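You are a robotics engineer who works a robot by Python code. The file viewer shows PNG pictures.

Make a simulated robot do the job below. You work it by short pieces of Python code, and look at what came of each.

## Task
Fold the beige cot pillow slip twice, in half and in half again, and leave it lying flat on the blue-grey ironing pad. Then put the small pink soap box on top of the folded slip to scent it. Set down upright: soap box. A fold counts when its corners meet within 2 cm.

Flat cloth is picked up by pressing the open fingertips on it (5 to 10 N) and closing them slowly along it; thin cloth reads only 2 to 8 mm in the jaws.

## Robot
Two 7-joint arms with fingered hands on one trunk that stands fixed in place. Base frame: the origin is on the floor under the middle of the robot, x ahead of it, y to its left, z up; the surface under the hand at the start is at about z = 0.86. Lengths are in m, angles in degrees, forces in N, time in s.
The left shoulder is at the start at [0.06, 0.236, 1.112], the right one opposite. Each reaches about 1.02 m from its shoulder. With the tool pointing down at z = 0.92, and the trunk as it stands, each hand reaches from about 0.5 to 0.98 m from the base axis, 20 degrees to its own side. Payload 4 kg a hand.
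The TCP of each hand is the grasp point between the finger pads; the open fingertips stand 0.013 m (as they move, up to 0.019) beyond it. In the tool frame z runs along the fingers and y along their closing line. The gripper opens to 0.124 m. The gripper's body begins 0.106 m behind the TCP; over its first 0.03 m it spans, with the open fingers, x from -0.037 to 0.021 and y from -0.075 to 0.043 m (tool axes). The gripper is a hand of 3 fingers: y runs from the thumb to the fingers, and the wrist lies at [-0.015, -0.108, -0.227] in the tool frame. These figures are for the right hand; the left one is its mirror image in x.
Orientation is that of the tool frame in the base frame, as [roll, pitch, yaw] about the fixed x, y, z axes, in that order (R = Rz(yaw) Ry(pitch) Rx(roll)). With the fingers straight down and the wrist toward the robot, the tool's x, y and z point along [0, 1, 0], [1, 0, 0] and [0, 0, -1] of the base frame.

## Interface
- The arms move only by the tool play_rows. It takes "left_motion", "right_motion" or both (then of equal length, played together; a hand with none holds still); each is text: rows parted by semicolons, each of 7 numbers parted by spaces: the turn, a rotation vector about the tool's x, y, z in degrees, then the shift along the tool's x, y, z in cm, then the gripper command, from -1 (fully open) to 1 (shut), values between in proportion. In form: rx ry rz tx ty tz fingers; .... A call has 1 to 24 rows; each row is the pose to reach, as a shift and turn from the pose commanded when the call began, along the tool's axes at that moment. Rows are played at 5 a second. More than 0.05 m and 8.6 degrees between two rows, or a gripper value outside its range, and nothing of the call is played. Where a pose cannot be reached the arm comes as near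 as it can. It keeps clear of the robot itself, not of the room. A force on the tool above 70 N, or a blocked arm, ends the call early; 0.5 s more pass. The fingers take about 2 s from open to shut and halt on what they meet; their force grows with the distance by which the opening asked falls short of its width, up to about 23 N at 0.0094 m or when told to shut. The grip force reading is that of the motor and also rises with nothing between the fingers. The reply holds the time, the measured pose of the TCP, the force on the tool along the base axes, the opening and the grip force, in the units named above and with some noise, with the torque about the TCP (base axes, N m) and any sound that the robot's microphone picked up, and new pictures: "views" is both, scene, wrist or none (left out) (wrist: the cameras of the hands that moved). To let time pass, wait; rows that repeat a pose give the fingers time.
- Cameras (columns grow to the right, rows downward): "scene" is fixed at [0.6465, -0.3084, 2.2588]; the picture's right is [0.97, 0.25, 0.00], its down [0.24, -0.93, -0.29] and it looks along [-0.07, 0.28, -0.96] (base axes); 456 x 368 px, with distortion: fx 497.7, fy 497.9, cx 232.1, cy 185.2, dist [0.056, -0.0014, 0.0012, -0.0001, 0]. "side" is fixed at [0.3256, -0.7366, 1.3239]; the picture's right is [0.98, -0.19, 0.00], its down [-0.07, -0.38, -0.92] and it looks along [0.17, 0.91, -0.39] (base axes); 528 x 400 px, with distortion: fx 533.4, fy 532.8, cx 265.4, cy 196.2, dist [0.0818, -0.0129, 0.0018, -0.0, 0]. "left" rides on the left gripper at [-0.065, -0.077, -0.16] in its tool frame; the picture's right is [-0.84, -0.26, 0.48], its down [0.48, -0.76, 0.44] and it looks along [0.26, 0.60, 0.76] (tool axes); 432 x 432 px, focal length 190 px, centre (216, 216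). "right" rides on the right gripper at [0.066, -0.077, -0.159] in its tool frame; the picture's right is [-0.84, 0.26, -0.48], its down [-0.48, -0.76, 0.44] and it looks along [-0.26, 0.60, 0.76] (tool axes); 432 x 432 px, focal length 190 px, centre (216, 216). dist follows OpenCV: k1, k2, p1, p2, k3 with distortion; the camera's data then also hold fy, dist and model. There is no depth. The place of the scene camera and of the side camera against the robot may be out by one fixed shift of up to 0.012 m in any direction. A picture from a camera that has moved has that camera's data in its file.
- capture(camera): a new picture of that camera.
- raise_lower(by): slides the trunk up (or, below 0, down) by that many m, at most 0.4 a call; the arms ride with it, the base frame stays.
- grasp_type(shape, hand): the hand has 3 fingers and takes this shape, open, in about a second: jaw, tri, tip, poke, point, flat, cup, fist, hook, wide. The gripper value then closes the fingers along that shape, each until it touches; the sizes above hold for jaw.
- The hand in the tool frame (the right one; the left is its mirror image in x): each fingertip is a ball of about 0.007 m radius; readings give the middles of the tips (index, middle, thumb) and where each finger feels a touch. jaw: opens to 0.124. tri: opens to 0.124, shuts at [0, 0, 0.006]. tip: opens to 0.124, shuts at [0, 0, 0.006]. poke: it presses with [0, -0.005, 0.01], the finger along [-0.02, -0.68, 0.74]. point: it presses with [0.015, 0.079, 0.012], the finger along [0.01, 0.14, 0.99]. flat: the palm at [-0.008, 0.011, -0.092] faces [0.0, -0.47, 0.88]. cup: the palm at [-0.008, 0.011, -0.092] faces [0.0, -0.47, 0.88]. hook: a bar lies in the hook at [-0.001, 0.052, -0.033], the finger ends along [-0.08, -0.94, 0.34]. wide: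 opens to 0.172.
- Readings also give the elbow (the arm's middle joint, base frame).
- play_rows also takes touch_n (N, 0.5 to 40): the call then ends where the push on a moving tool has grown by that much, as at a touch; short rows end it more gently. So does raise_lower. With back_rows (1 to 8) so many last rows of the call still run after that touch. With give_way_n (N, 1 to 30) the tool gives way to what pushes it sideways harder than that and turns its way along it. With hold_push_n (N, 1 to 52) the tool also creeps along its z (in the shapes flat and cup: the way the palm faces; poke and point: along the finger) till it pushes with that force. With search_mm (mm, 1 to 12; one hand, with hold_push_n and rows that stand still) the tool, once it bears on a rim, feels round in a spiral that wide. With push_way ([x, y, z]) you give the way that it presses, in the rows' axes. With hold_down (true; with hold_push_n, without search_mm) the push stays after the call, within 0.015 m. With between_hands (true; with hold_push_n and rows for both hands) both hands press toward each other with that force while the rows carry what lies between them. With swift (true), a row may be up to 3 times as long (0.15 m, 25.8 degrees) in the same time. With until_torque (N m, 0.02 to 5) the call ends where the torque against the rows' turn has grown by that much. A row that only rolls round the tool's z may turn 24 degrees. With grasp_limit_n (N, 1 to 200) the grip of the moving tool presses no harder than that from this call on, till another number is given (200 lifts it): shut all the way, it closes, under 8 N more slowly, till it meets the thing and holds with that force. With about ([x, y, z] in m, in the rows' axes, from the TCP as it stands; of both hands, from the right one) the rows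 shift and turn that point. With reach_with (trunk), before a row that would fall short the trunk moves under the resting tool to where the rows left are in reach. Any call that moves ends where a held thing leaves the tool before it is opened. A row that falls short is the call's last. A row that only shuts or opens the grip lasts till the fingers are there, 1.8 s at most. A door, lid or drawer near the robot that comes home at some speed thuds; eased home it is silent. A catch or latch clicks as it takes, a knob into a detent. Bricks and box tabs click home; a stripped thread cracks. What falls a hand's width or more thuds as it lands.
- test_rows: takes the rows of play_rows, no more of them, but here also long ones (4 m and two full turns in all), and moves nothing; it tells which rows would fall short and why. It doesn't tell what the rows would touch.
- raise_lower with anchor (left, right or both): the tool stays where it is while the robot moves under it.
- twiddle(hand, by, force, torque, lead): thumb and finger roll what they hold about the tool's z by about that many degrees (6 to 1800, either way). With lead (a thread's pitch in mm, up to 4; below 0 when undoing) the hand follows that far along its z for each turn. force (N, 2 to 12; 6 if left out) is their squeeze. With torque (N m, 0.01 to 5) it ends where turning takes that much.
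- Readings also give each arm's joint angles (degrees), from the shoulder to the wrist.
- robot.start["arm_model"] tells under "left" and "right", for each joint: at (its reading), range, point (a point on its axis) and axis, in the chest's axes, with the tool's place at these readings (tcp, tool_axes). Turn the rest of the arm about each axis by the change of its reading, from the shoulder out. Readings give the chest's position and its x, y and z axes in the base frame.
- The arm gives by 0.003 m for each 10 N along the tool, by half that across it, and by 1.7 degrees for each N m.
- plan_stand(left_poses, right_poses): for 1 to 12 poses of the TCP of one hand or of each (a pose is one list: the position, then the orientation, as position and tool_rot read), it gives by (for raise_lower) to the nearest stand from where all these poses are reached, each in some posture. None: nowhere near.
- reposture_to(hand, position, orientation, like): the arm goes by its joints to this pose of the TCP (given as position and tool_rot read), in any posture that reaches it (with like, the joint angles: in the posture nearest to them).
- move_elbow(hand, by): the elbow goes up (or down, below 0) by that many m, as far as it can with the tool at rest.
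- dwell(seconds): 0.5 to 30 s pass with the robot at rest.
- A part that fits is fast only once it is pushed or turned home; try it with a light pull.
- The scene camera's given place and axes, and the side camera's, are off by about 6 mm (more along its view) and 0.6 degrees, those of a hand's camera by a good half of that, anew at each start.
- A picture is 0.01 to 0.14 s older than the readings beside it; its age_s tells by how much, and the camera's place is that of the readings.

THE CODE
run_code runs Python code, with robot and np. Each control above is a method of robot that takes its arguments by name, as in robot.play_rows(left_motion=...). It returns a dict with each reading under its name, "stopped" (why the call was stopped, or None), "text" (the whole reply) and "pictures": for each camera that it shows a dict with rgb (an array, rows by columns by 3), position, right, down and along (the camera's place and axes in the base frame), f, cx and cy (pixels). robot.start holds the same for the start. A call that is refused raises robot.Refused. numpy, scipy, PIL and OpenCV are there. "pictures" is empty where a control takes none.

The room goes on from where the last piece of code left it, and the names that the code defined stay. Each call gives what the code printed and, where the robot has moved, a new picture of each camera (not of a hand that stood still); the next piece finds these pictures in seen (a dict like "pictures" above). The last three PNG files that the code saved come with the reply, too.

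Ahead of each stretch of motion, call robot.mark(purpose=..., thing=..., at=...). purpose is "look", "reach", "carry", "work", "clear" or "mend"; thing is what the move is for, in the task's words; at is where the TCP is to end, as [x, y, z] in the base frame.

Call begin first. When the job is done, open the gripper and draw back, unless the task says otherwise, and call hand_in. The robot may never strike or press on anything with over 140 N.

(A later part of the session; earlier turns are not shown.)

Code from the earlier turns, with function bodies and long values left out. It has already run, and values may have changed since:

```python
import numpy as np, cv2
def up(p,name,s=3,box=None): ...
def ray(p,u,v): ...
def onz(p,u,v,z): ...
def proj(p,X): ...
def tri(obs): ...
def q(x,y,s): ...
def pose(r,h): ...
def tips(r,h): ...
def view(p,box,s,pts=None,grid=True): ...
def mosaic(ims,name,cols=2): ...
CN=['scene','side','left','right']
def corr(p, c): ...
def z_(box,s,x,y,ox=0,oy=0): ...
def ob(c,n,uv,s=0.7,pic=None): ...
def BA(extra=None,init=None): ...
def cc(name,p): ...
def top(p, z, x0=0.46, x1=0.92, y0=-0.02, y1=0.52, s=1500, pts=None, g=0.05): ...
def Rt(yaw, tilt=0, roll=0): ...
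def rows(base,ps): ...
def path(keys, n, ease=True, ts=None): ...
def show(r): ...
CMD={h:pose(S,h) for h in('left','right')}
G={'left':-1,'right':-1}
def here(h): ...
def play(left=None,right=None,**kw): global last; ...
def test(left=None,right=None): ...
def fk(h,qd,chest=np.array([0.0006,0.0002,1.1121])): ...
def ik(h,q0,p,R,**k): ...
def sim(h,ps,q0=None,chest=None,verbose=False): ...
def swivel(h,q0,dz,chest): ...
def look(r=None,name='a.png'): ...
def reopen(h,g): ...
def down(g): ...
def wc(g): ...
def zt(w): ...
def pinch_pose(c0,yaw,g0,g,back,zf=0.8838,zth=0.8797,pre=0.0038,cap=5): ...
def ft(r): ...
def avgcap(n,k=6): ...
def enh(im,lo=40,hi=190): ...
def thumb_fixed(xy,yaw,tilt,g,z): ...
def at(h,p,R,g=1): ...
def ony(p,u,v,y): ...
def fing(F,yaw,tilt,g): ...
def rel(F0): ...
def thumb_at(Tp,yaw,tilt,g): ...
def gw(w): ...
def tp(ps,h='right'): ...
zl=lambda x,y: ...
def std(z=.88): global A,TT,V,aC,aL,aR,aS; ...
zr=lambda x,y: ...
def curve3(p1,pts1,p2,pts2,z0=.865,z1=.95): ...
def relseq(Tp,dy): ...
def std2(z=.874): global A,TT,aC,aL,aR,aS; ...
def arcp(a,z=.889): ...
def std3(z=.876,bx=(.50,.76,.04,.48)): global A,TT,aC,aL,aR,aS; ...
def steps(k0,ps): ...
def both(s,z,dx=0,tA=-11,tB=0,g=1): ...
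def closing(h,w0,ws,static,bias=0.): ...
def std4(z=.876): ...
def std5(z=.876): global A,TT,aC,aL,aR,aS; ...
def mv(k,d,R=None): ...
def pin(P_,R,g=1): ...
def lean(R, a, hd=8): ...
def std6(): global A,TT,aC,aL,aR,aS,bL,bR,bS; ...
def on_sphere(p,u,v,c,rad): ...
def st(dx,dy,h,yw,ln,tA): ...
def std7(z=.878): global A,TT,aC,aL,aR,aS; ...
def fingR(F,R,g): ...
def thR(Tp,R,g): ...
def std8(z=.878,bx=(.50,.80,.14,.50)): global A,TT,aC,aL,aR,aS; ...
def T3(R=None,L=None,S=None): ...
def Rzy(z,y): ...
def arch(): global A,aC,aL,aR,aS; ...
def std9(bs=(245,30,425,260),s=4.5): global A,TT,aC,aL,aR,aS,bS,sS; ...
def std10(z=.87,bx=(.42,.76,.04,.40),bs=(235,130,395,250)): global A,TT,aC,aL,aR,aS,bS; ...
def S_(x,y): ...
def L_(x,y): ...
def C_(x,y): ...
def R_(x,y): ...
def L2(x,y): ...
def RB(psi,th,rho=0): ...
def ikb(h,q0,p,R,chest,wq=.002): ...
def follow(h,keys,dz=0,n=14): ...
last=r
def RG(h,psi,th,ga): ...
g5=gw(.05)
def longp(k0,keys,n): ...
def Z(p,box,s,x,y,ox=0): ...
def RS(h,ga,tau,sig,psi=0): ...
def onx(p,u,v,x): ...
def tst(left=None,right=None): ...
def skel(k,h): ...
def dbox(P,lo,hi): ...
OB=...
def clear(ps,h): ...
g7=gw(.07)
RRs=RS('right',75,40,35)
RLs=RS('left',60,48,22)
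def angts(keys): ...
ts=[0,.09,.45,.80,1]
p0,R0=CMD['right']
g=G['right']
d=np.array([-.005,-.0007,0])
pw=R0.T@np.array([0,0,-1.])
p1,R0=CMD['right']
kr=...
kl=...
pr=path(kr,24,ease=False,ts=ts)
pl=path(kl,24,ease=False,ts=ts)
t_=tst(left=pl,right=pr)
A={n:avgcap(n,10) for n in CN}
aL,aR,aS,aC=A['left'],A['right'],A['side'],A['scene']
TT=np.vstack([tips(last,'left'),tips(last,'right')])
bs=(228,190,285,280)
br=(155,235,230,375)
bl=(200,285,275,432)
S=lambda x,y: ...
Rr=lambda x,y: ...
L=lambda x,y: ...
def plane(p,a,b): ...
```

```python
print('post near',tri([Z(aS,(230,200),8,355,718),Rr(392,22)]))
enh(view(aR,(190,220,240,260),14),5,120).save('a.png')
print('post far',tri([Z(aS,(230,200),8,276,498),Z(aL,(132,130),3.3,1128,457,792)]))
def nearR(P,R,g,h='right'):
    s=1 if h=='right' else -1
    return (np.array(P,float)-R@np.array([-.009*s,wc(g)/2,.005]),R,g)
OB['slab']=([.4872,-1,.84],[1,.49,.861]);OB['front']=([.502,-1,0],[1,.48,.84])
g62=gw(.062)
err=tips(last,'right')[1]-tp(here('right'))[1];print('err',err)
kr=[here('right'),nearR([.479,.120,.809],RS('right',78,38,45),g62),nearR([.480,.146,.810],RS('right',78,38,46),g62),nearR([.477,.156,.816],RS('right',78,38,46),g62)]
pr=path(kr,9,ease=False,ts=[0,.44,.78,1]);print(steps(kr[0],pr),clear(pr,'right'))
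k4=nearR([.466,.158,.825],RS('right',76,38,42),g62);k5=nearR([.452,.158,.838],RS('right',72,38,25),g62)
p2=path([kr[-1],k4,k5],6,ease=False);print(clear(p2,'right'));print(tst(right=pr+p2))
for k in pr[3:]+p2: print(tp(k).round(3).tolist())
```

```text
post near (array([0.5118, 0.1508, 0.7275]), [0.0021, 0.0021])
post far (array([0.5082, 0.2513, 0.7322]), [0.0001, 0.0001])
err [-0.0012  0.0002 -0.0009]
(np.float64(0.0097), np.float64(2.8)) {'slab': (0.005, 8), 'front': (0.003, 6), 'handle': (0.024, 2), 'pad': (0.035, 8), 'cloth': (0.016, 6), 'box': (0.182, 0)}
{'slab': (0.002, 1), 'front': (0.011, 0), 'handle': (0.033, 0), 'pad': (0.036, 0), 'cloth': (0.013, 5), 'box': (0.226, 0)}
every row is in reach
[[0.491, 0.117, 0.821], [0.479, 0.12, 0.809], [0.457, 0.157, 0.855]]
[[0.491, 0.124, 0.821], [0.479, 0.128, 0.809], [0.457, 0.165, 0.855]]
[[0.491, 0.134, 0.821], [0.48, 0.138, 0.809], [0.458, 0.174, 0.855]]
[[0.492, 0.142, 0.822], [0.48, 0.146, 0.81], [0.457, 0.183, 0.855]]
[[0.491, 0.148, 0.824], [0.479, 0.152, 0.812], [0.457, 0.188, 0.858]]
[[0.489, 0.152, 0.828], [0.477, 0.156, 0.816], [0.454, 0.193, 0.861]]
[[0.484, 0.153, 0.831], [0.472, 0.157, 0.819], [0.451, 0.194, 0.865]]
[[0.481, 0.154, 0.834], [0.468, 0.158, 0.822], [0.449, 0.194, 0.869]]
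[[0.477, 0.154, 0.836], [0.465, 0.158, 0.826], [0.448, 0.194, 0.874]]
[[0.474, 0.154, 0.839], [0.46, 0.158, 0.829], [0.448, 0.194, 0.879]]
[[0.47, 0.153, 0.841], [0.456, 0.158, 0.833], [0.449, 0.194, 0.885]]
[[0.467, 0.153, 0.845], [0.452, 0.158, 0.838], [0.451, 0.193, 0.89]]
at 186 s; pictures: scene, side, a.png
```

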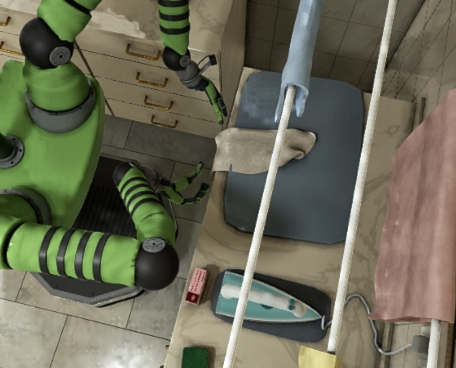

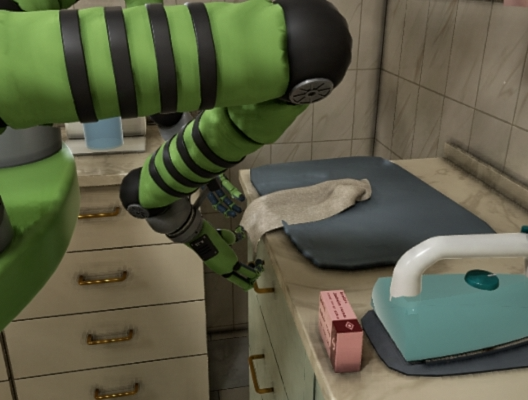

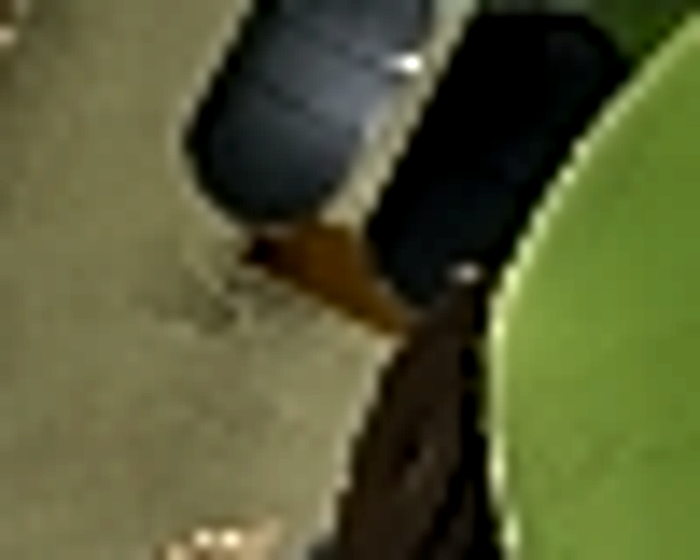

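```python
OB['front']=([.507,-1,0],[1,.48,.84]);OB['handle']=([.47,.14,.72],[.51,.26,.74])
kr=[here('right'),nearR([.482,.120,.810],RS('right',78,38,45),g62),nearR([.483,.146,.811],RS('right',78,38,46),g62),nearR([.479,.156,.817],RS('right',78,38,46),g62)]
pr=path(kr,9,ease=False,ts=[0,.44,.78,1]);print(steps(kr[0],pr),clear(pr,'right'))
robot.mark(purpose='reach',thing='pillow slip',at=list(map(float,pr[-1][0])))
r=play(right=pr)
def look11(bs_=(225,185,290,280),br_=(150,200,260,375),bl_=(190,230,290,432),k=5):
    global A,aL,aR,aS,aC,TT,bs,br,bl
    bs,br,bl=bs_,br_,bl_
    A={n:avgcap(n,k) for n in CN};aL,aR,aS,aC=A['left'],A['right'],A['side'],A['scene']
    TT=np.vstack([tips(last,'left'),tips(last,'right')]);print(TT)
    enh(view(aS,bs,10,list(TT)),10,190).save('a.png')
    mosaic([enh(view(aR,br,5,list(TT)),10,150),enh(view(aL,bl,5,list(TT)),10,170)],'b.png')
look11()
```

```text
(np.float64(0.0097), np.float64(2.8)) {'slab': (0.004, 8), 'front': (0.005, 6), 'handle': (0.062, 6), 'pad': (0.033, 8), 'cloth': (0.013, 6), 'box': (0.181, 0)}
t 188.2 stopped None
left [0.462, 0.3183, 0.8482] [-126.6, 19.3, -148.0] F [-0.4, 0.1, 0.9] w 0.0552 gf 0.1 
    tips [[-0.0073, 0.035, 0.0053], [0.0093, 0.0357, 0.0051], [-0.0002, -0.0362, 0.0065]] q [54.8, 45.0, 21.1, 140.3, -164.5, 33.2, -123.8] elb [0.2492, 0.551, 1.3723]
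right [0.4665, 0.1693, 0.8429] [-115.9, -44.6, -16.9] F [-0.8, -0.7, -1.5] w 0.0497 gf 0.0 
    tips [[0.0076, 0.0322, 0.005], [-0.0089, 0.0309, 0.0049], [-0.0002, -0.0313, 0.0079]] q [-8.2, 88.1, 25.6, 122.3, -157.5, 82.5, -109.4] elb [0.4526, -0.1586, 1.2204]
[[0.4678 0.3415 0.8211]
 [0.4543 0.3338 0.8152]
 [0.4693 0.2913 0.872 ]
 [0.4898 0.1522 0.8261]
 [0.4779 0.1563 0.8153]
 [0.4558 0.1943 0.8604]]
at 188 s; pictures: scene, right, side, a.png, b.png
```

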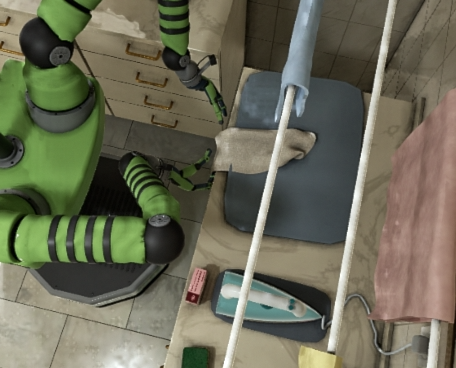

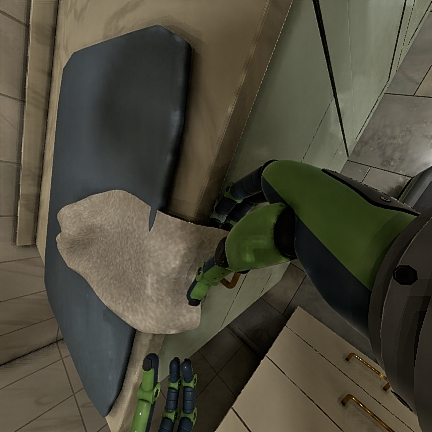

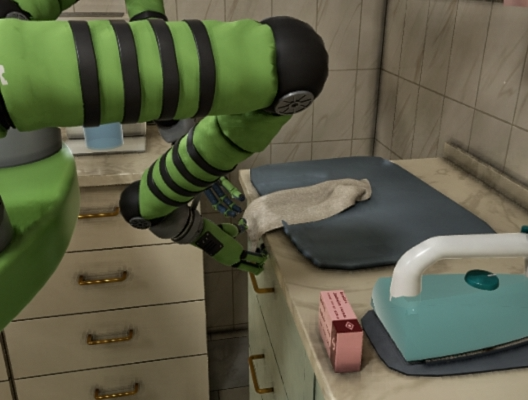

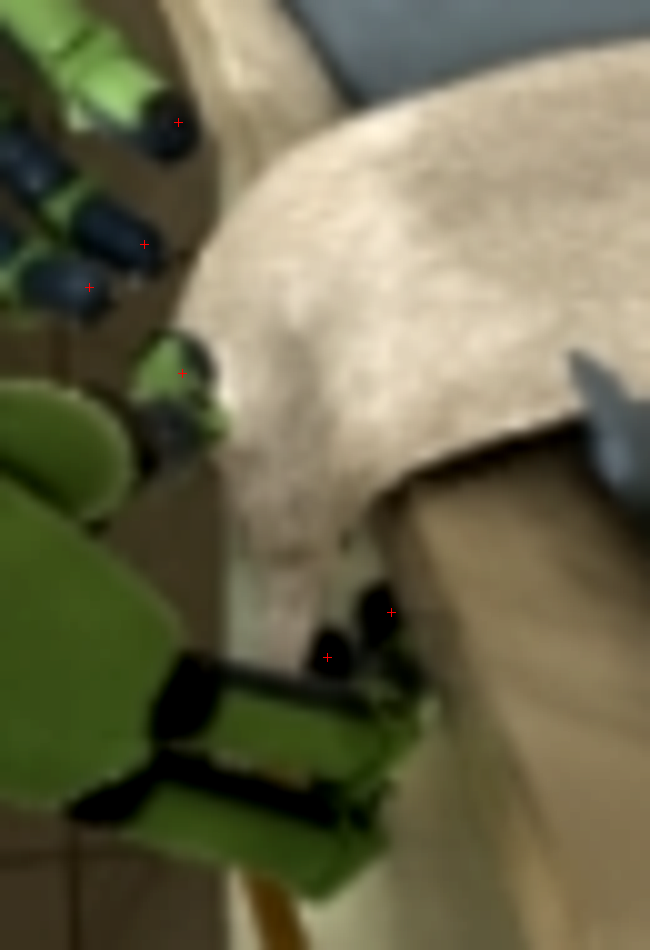

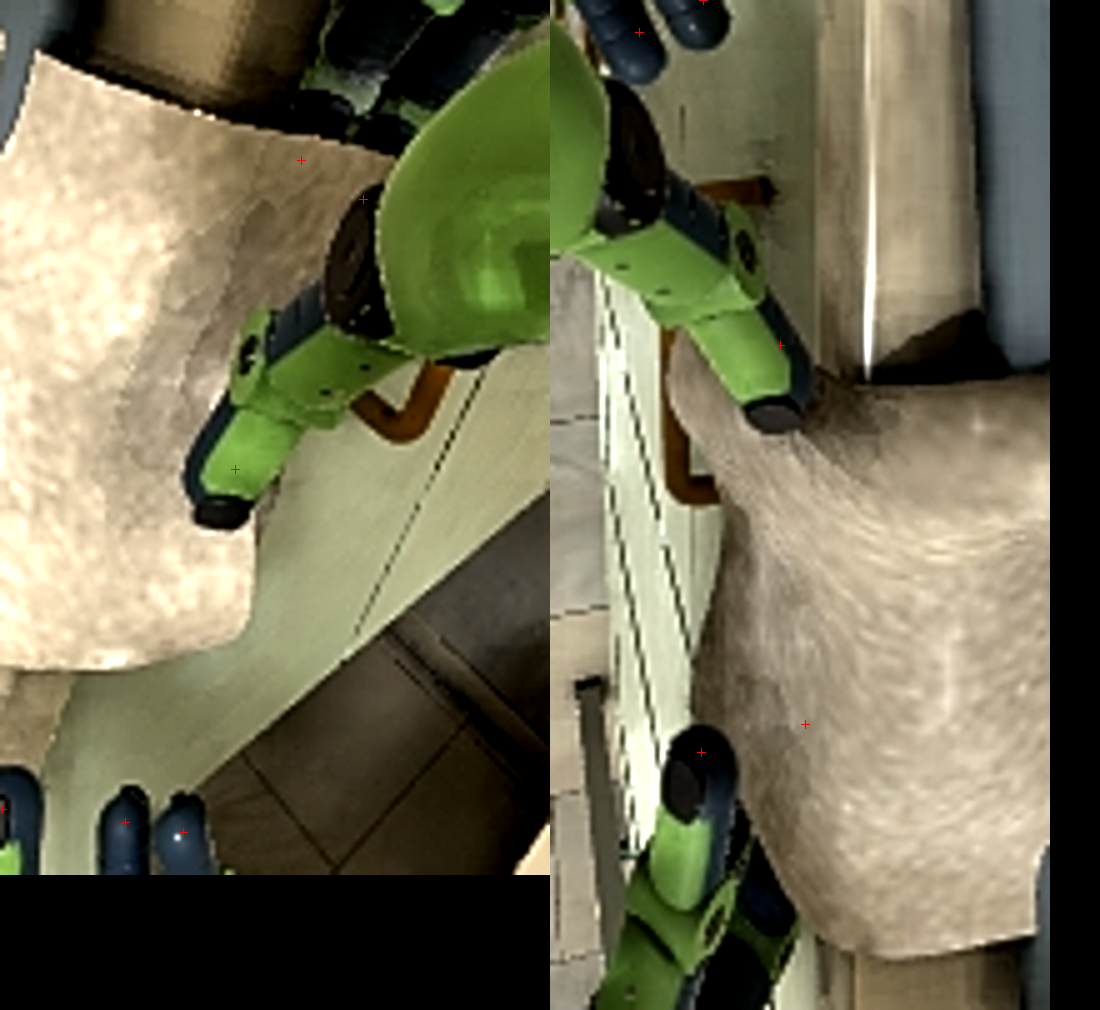

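```python
k4=nearR([.466,.158,.825],RS('right',76,38,42),g62);k5=nearR([.454,.159,.839],RS('right',72,38,25),gw(.055))
p2=path([here('right'),k4,k5],7,ease=False);print(steps(here('right'),p2),clear(p2,'right'))
robot.mark(purpose='reach',thing='pillow slip',at=list(map(float,p2[-1][0])))
r=play(right=p2)
look11((215,180,285,270),(150,190,270,375))
enh(top(aC,.855,.40,.56,.08,.36,4000,list(TT),.02),10,200).save('c.png')
```

```text
(np.float64(0.0046), np.float64(5.1)) {'slab': (0.002, 1), 'front': (0.014, 0), 'handle': (0.068, 0), 'pad': (0.034, 0), 'cloth': (0.011, 6), 'box': (0.225, 0)}
t 190.9 stopped None
left [0.4616, 0.3176, 0.8495] [-126.6, 19.3, -148.0] F [-0.6, 0.1, -0.4] w 0.0552 gf 0.1 
    tips [[-0.0073, 0.035, 0.0053], [0.0093, 0.0357, 0.0051], [-0.0002, -0.0362, 0.0065]] q [54.7, 43.9, 21.3, 140.7, -164.0, 32.7, -123.7] elb [0.2438, 0.5489, 1.3723]
right [0.4527, 0.1687, 0.8645] [-119.8, -23.8, -19.9] F [-0.1, -0.3, 0.0] w 0.0411 gf 0.2 
    tips [[0.0075, 0.0282, 0.0049], [-0.0096, 0.0281, 0.0049], [0.0004, -0.0282, 0.0065]] q [-1.9, 80.9, 36.9, 125.1, -137.6, 67.6, -113.9] elb [0.4582, -0.2118, 1.2553]
[[0.4674 0.3408 0.8224]
 [0.4539 0.3331 0.8165]
 [0.4689 0.2906 0.8733]
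 [0.466  0.1535 0.8429]
 [0.4513 0.1589 0.8361]
 [0.4517 0.19   0.8841]]
at 191 s; pictures: scene, right, side, a.png, b.png, c.png
```

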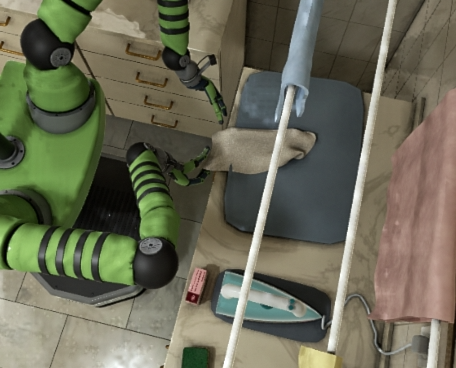

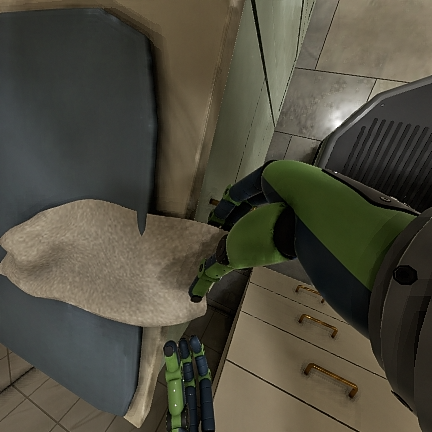

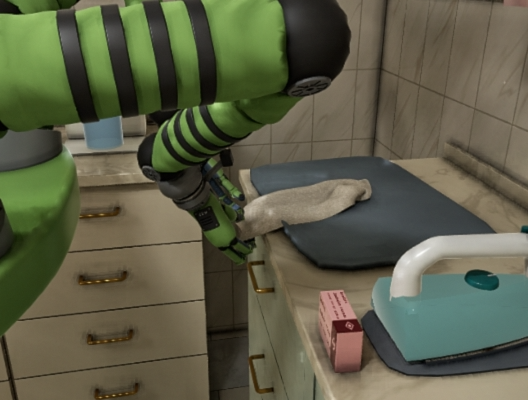

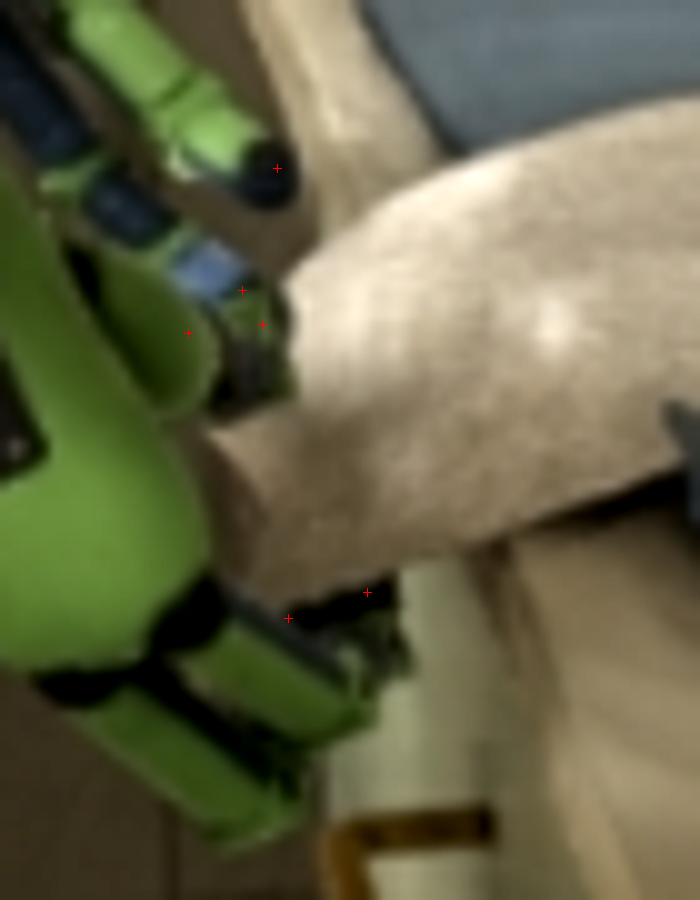

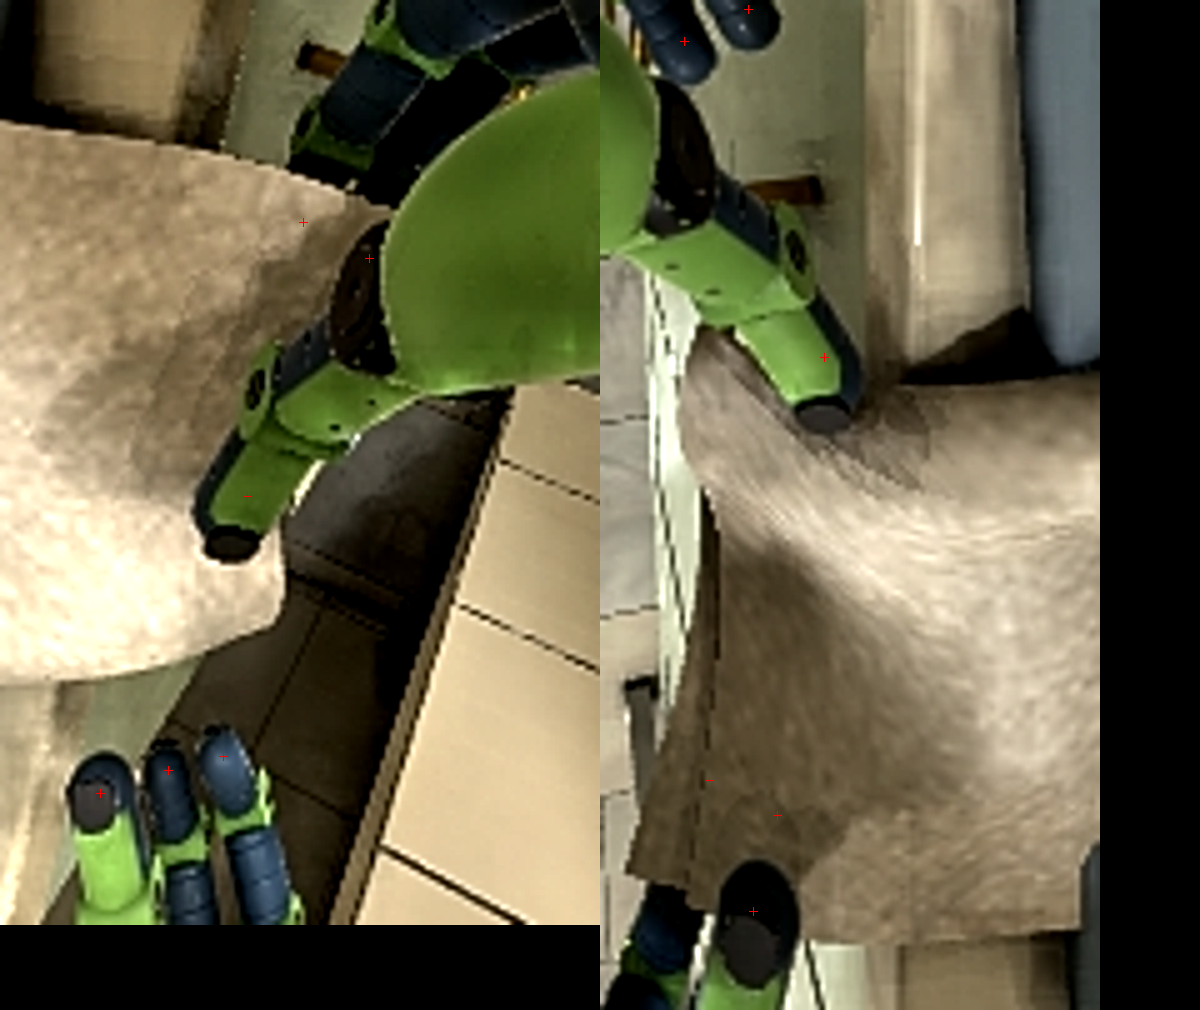

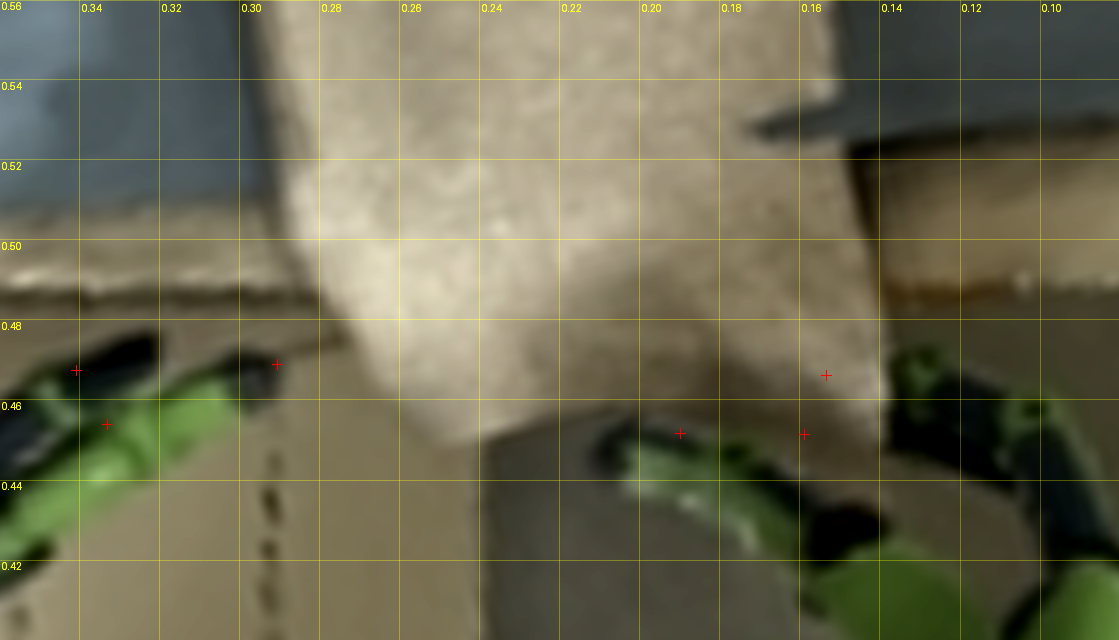

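```python
L=lambda x,y:Z(aL,bl,5,x,y,600);S=lambda x,y:Z(aS,bs,10,x,y);Rr=lambda x,y:Z(aR,br,5,x,y)
for z in(.835,.84,.845,.85,.855):
    print(z,'N',onz(*L(688,907),z).round(4),'F',onz(*L(628,873),z).round(4),'Nedge',onz(*L(700,790),z).round(4))
print(tri([L(688,907),S(258,598)]),tri([L(688,907),S(262,560)]),tri([L(688,907),S(245,590)]))
print('free edge',tri([Rr(330,185),S(370,575)]),tri([Rr(385,207),S(300,600)]))
print('RC',tri([Rr(272,625),L(683,420)]),tri([Rr(272,625),L(705,332)]),tri([Rr(235,640),L(705,332)]),tri([Rr(285,580),L(683,420)]))
aL2=avgcap('left',10);enh(view(aL2,(185,360,245,432),12),10,110).save('a.png')
```

```text
0.835 N [0.4452 0.1222 0.835 ] F [0.4313 0.1365 0.835 ] Nedge [0.4491 0.1554 0.835 ]
0.84 N [0.4447 0.1296 0.84  ] F [0.4312 0.1436 0.84  ] Nedge [0.4485 0.1619 0.84  ]
0.845 N [0.4441 0.137  0.845 ] F [0.431  0.1506 0.845 ] Nedge [0.4478 0.1684 0.845 ]
0.85 N [0.4436 0.1444 0.85  ] F [0.4308 0.1576 0.85  ] Nedge [0.4472 0.1749 0.85  ]
0.855 N [0.4431 0.1518 0.855 ] F [0.4307 0.1646 0.855 ] Nedge [0.4465 0.1813 0.855 ]
(array([0.4436, 0.1433, 0.8493]), [0.0001, 0.0001]) (array([0.4442, 0.1496, 0.8538]), [0.001, 0.001]) (array([0.4424, 0.1452, 0.8504]), [0.0011, 0.0011])
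free edge (array([0.4622, 0.1391, 0.8538]), [0.0021, 0.0021]) (array([0.4501, 0.1411, 0.8491]), [0.001, 0.001])
RC (array([0.4476, 0.2574, 0.8403]), [0.0002, 0.0002]) (array([0.4522, 0.2696, 0.8285]), [0.0024, 0.0024]) (array([0.4553, 0.273 , 0.8344]), [0.0016, 0.0016]) (array([0.4489, 0.251 , 0.832 ]), [0.0004, 0.0004])
at 191 s; pictures: a.png
```

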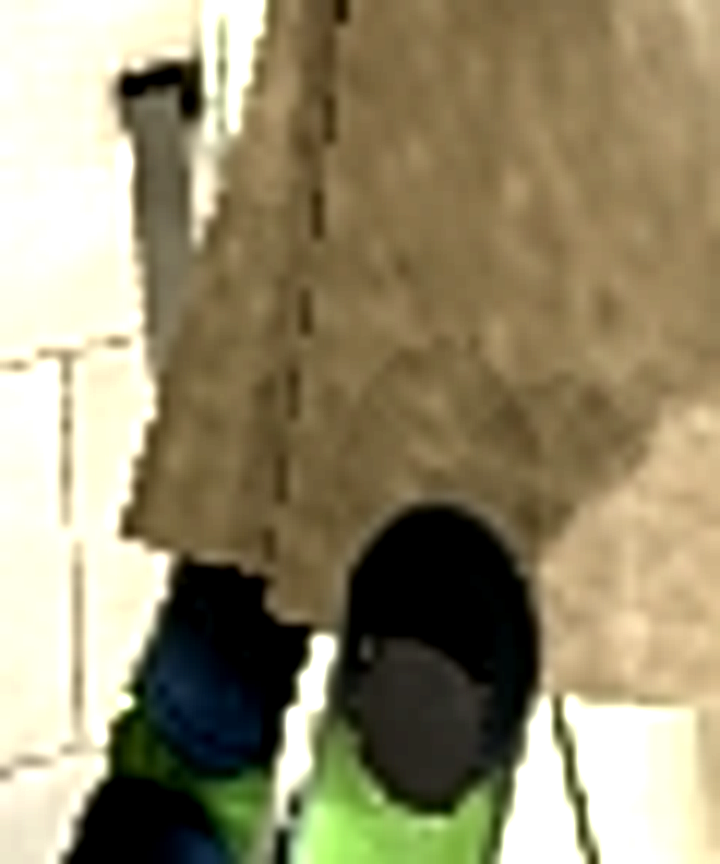

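```python
def tl(h,ga,tau,xs=(.52,.73,.575),yy=None):
    y=.162 if h=='right' else .255
    return [(np.array([xs[0],y,1.05]),RS(h,ga,tau,0),1),(np.array([xs[0],y,1.235]),RS(h,ga,tau,0),1),(np.array([.64,y,1.16]),RS(h,ga,tau,5),1),(np.array([xs[1],y,1.04]),RS(h,ga,tau,10),1),(np.array([xs[2],y,.9]),RS(h,ga,tau,0),1)]
for gr,tr,gl,tl_ in [(60,40,60,45),(50,40,60,45),(50,40,70,45),(50,40,40,45),(40,40,30,45)]:
    kr=[fingR([.464,.162,.849],RS('right',gr,tr,12),1)]*3+tl('right',gr,tr)
    kl=[nearR([.472,.30,.82],RS('left',65,45,32),g7,'left'),nearR([.472,.262,.822],RS('left',65,45,32),g7,'left'),fingR([.462,.255,.849],RS('left',gl,tl_,12),1)]+tl('left',gl,tl_)
    n=[2,1,2,4,4,3,4,4]
    print((gr,tr,gl,tl_),tst(left=longp(here('left'),kl,n),right=longp(here('right'),kr,n)))
```

```text
(60, 40, 60, 45) every row is in reach
(50, 40, 60, 45) every row is in reach
(50, 40, 70, 45) every row is in reach
(50, 40, 40, 45) left hand would fall short: row 19, 20, 21 (row 19: joint 7 at its end (1 is at the shoulder); short by 0.019 m and 1.0 degrees; another posture of the arm reaches the la
(40, 40, 30, 45) every row is in reach
at 191 s; pictures: scene, side
```

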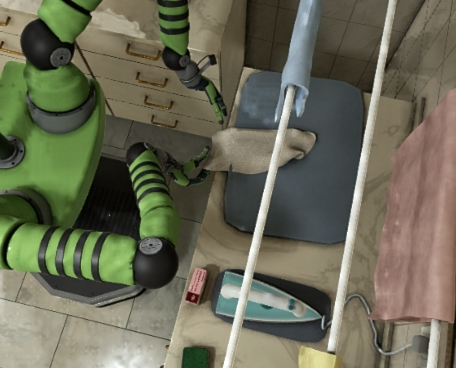

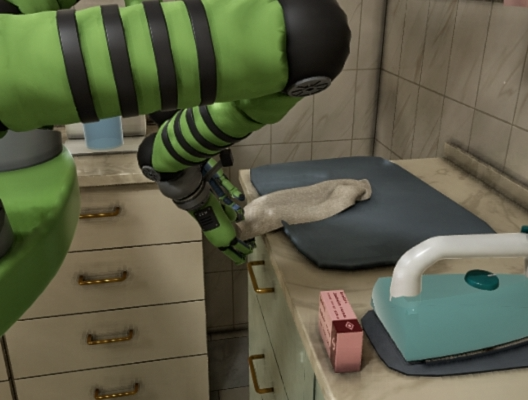

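```python
RRg=RS('right',56,38,13);Fp=np.array([.466,.163,.852])
k1=fingR(Fp,RRg,gw(.042))
pr=path([here('right'),k1],4,ease=False)+[fingR(Fp,RRg,gw(w)) for w in(.032,.023,.017)]+[fingR(Fp,RRg,1)]*3
print(steps(here('right'),pr),clear(pr,'right'),wc(1))
robot.mark(purpose='reach',thing='pillow slip',at=list(map(float,pr[-1][0])))
r=play(right=pr)
look11((215,170,285,260),(150,190,270,375))
```

```text
(np.float64(0.005), np.float64(5.0)) {'slab': (0.008, 3), 'front': (0.03, 3), 'handle': (0.093, 0), 'pad': (0.036, 4), 'cloth': (-0.001, 3), 'box': (0.221, 7)} 0.0145
t 193.5 stopped None
left [0.4615, 0.3178, 0.849] [-126.6, 19.3, -148.0] F [-0.4, 0.5, -0.1] w 0.0552 gf 0.0 
    tips [[-0.0073, 0.035, 0.0053], [0.0093, 0.0357, 0.0051], [-0.0002, -0.0362, 0.0065]] q [54.8, 44.6, 21.1, 140.4, -164.4, 33.1, -123.8] elb [0.2483, 0.5476, 1.371]
right [0.4619, 0.1628, 0.8598] [-120.5, -10.7, -34.8] F [0.8, 0.8, 0.2] w 0.0003 gf 22.6 
    tips [[0.009, 0.0028, 0.0061], [-0.0087, 0.0031, 0.0065], [-0.0002, -0.0125, 0.0072]] q [2.1, 83.2, 41.9, 121.6, -127.9, 64.9, -106.8] elb [0.4611, -0.2309, 1.237]
[[0.4673 0.341  0.8219]
 [0.4538 0.3333 0.816 ]
 [0.4688 0.2908 0.8728]
 [0.4722 0.1603 0.8561]
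 [0.4581 0.1704 0.8523]
 [0.4678 0.174  0.8668]]
at 195 s; pictures: scene, right, side, a.png, b.png
```

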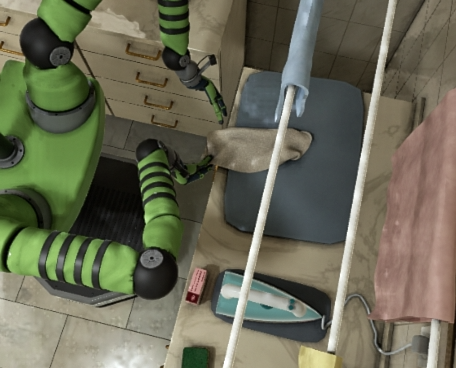

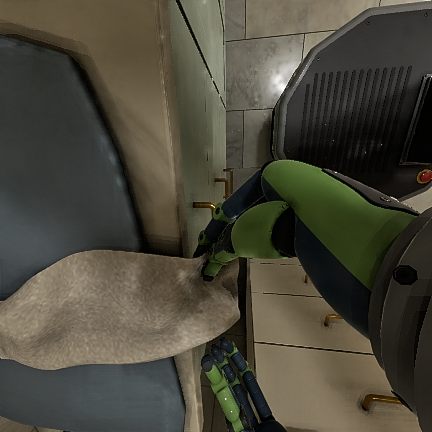

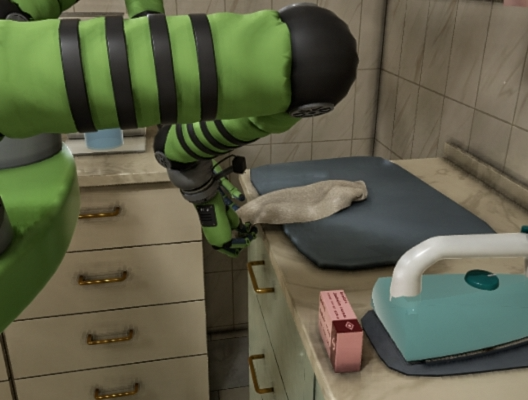

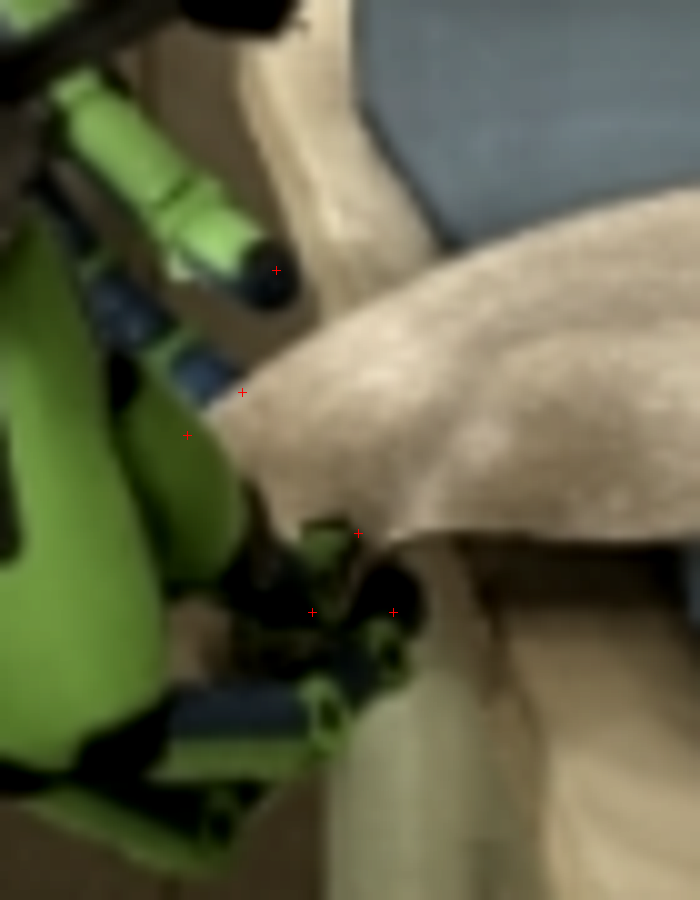

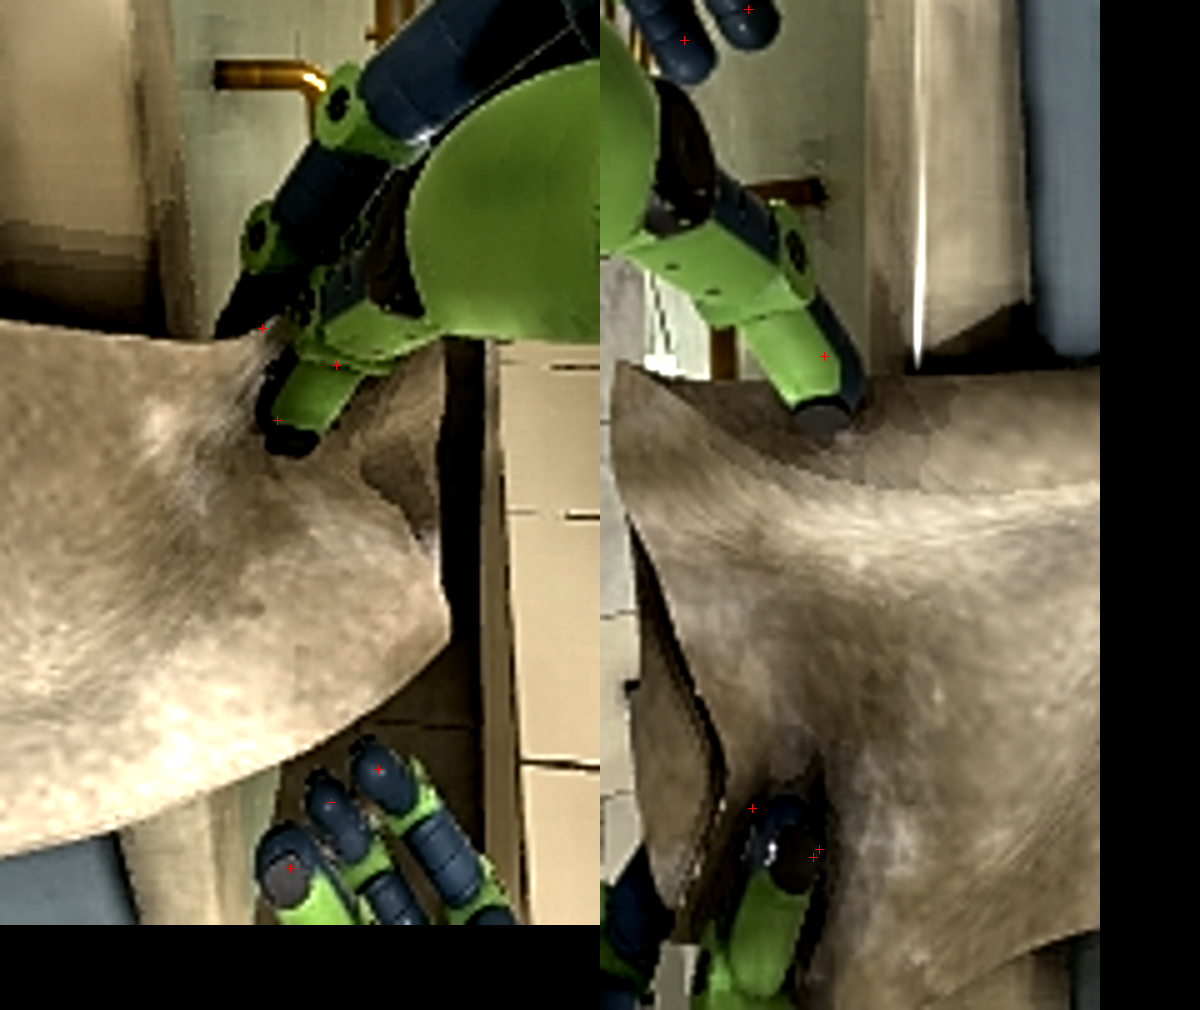

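```python
A={n:avgcap(n,10) for n in CN};aL,aR,aS,aC=A['left'],A['right'],A['side'],A['scene']
br=(185,235,255,335);bl=(180,290,260,432)
mosaic([enh(view(aR,br,10,list(TT)),5,130),enh(view(aL,bl,7,list(TT)),5,130)],'a.png')
enh(top(aC,.86,.40,.80,.08,.36,2600,list(TT),.02),10,200).save('b.png')
enh(view(aS,(205,190,275,265),12,list(TT)),5,150).save('c.png')
```

```text
at 195 s; pictures: a.png, b.png, c.png
```

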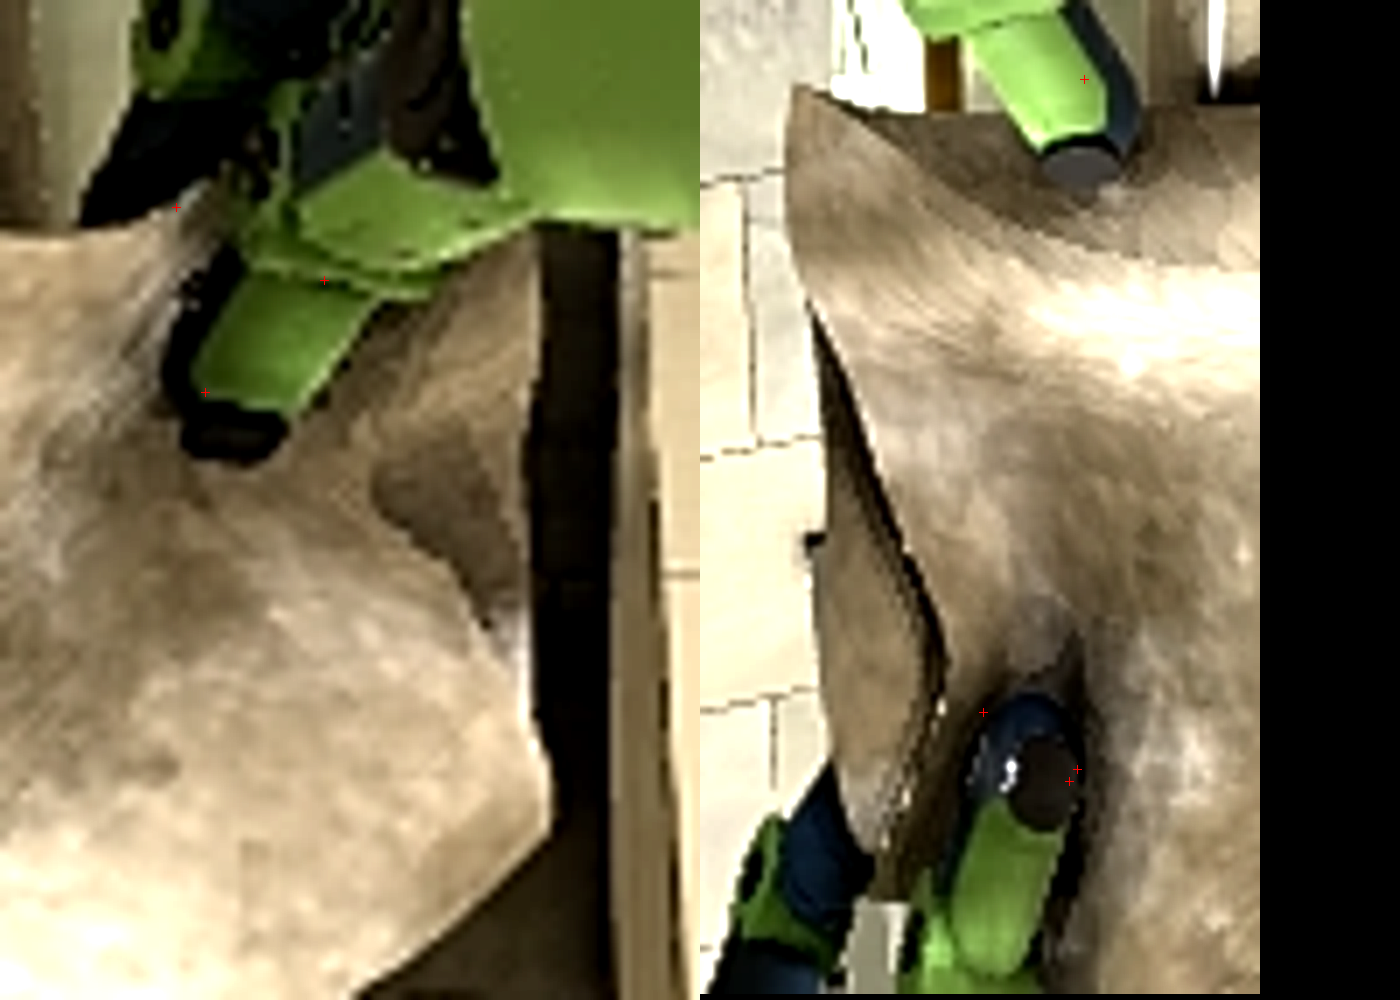

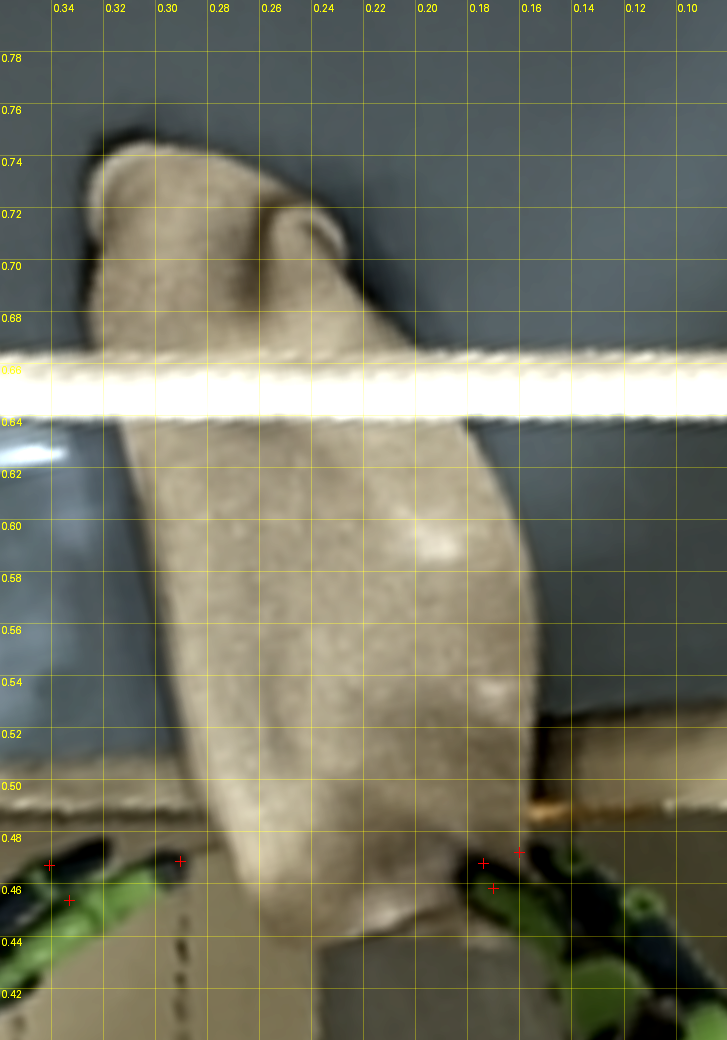

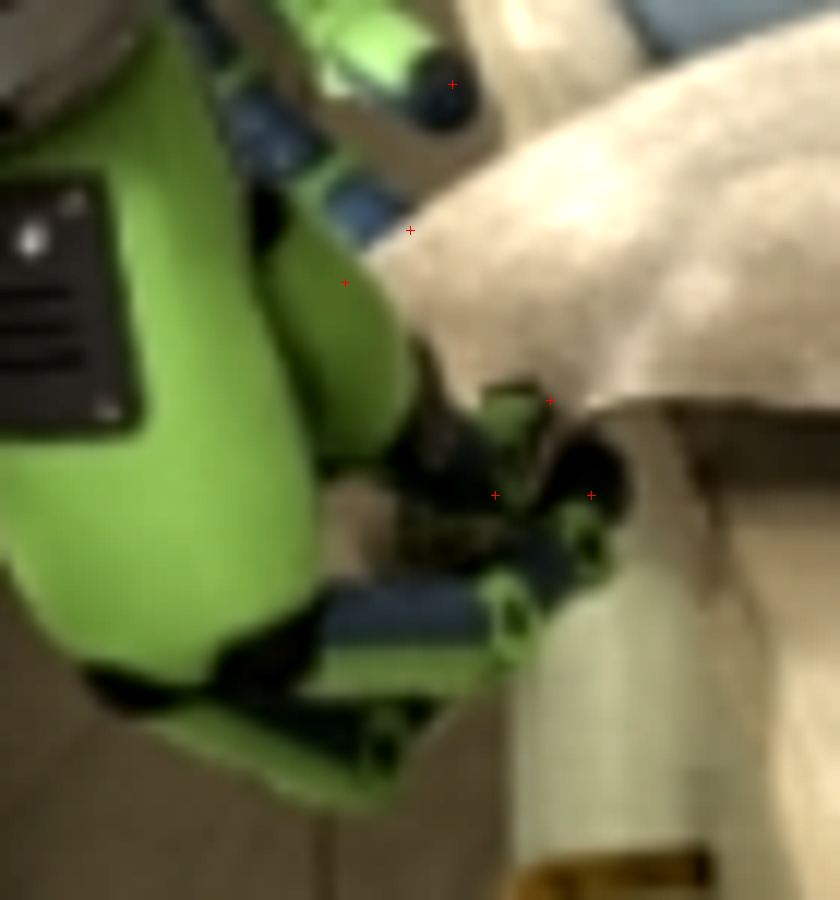

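```python
Rr=lambda x,y:Z(aR,br,10,x,y);L=lambda x,y:Z(aL,bl,7,x,y,700)
print('RC tip',tri([Rr(550,835),L(793,85)]))
print('N1',tri([Rr(530,720),L(797,270)]),tri([Rr(550,785),L(785,185)]))
print('N V',tri([Rr(368,470),L(948,660)]))
print('F mid',tri([Rr(522,480),L(812,590)]),tri([Rr(540,330),L(830,760)]))
print('Ncorner',[onz(*L(878,897),z).round(3).tolist() for z in(.85,.86,.87)],'Fcorner',[onz(*L(870,852),z).round(3).tolist() for z in(.85,.86,.87)])
for x in(880,1000,1100,1200):
    print(x,[onz(*L(x,112),z).round(3).tolist() for z in(.84,.85,.86)])
for x,y in [(900,160),(1000,225),(1100,255),(1200,270)]:
    print('top ridge',[onz(*L(x,y),z).round(3).tolist() for z in(.86,.87,.88)])
```

```text
RC tip (array([0.4343, 0.2665, 0.8296]), [0.0003, 0.0003])
N1 (array([0.4351, 0.2404, 0.8371]), [0.0016, 0.0016]) (array([0.4333, 0.2531, 0.8344]), [0.0009, 0.0009])
N V (array([0.4526, 0.1887, 0.8579]), [0.0008, 0.0008])
F mid (array([0.4354, 0.1958, 0.8491]), [0.0025, 0.0025]) (array([0.4351, 0.1726, 0.8554]), [0.0011, 0.0011])
Ncorner [[0.441, 0.137, 0.85], [0.44, 0.152, 0.86], [0.439, 0.167, 0.87]] Fcorner [[0.44, 0.146, 0.85], [0.439, 0.161, 0.86], [0.438, 0.175, 0.87]]
880 [[0.447, 0.267, 0.84], [0.446, 0.274, 0.85], [0.444, 0.281, 0.86]]
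1000 [[0.465, 0.264, 0.84], [0.463, 0.271, 0.85], [0.461, 0.279, 0.86]]
1100 [[0.481, 0.262, 0.84], [0.478, 0.269, 0.85], [0.475, 0.276, 0.86]]
1200 [[0.498, 0.259, 0.84], [0.493, 0.266, 0.85], [0.489, 0.274, 0.86]]
top ridge [[0.447, 0.274, 0.86], [0.445, 0.281, 0.87], [0.444, 0.289, 0.88]]
top ridge [[0.46, 0.261, 0.86], [0.458, 0.27, 0.87], [0.456, 0.278, 0.88]]
top ridge [[0.475, 0.254, 0.86], [0.472, 0.263, 0.87], [0.468, 0.272, 0.88]]
top ridge [[0.49, 0.249, 0.86], [0.486, 0.258, 0.87], [0.482, 0.267, 0.88]]
at 195 s; pictures: none, as the robot has not moved
```

```python
print('err',tips(last,'left')-tp(here('left'),'left'))
g6=gw(.06)
for ga,tau,sg in [(62,28,28),(68,30,25),(68,34,25)]:
    RLg=RS('left',ga,tau,sg)
    kl=[here('left'),fingR([.457,.29,.822],RS('left',ga,tau+5,sg),g6),fingR([.456,.254,.824],RLg,g6),fingR([.452,.252,.836],RLg,gw(.052))]
    pl=path(kl,9,ease=False,ts=[0,.4,.75,1])
    print((ga,tau,sg),steps(kl[0],pl),clear(pl,'left'),tst(left=pl))
    kl2=[kl[1],kl[2],kl[3]]+tl('left',ga,tau+5);kr=[here('right')]*3+tl('right',56,38)
    n=[2,1,2,4,4,3,4,4];print('   ',tst(left=longp(here('left'),kl2,n),right=longp(here('right'),kr,n)))
    print(tp(pl[6],'left').round(3).tolist())
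```

```text
err [[ 0.0009  0.002  -0.0007]
 [ 0.0011  0.0028 -0.0011]
 [ 0.0014  0.0016  0.0004]]
(62, 28, 28) (np.float64(0.0139), np.float64(5.2)) {'slab': (0.021, 7), 'front': (0.035, 0), 'handle': (0.071, 5), 'pad': (0.047, 0), 'cloth': (0.012, 0), 'box': (0.38, 6)} every row is in reach
    every row is in reach
[[0.462, 0.258, 0.828], [0.449, 0.25, 0.821], [0.444, 0.228, 0.877]]
(68, 30, 25) (np.float64(0.0139), np.float64(4.6)) {'slab': (0.02, 7), 'front': (0.035, 0), 'handle': (0.073, 5), 'pad': (0.047, 0), 'cloth': (0.012, 0), 'box': (0.377, 6)} every row is in reach
    every row is in reach
[[0.462, 0.257, 0.828], [0.448, 0.25, 0.821], [0.445, 0.225, 0.875]]
(68, 34, 25) (np.float64(0.014), np.float64(3.7)) {'slab': (0.02, 0), 'front': (0.035, 0), 'handle': (0.074, 5), 'pad': (0.046, 0), 'cloth': (0.011, 0), 'box': (0.373, 6)} every row is in reach
    every row is in reach
[[0.462, 0.257, 0.828], [0.448, 0.25, 0.821], [0.447, 0.222, 0.874]]
at 195 s; pictures: scene, side
```

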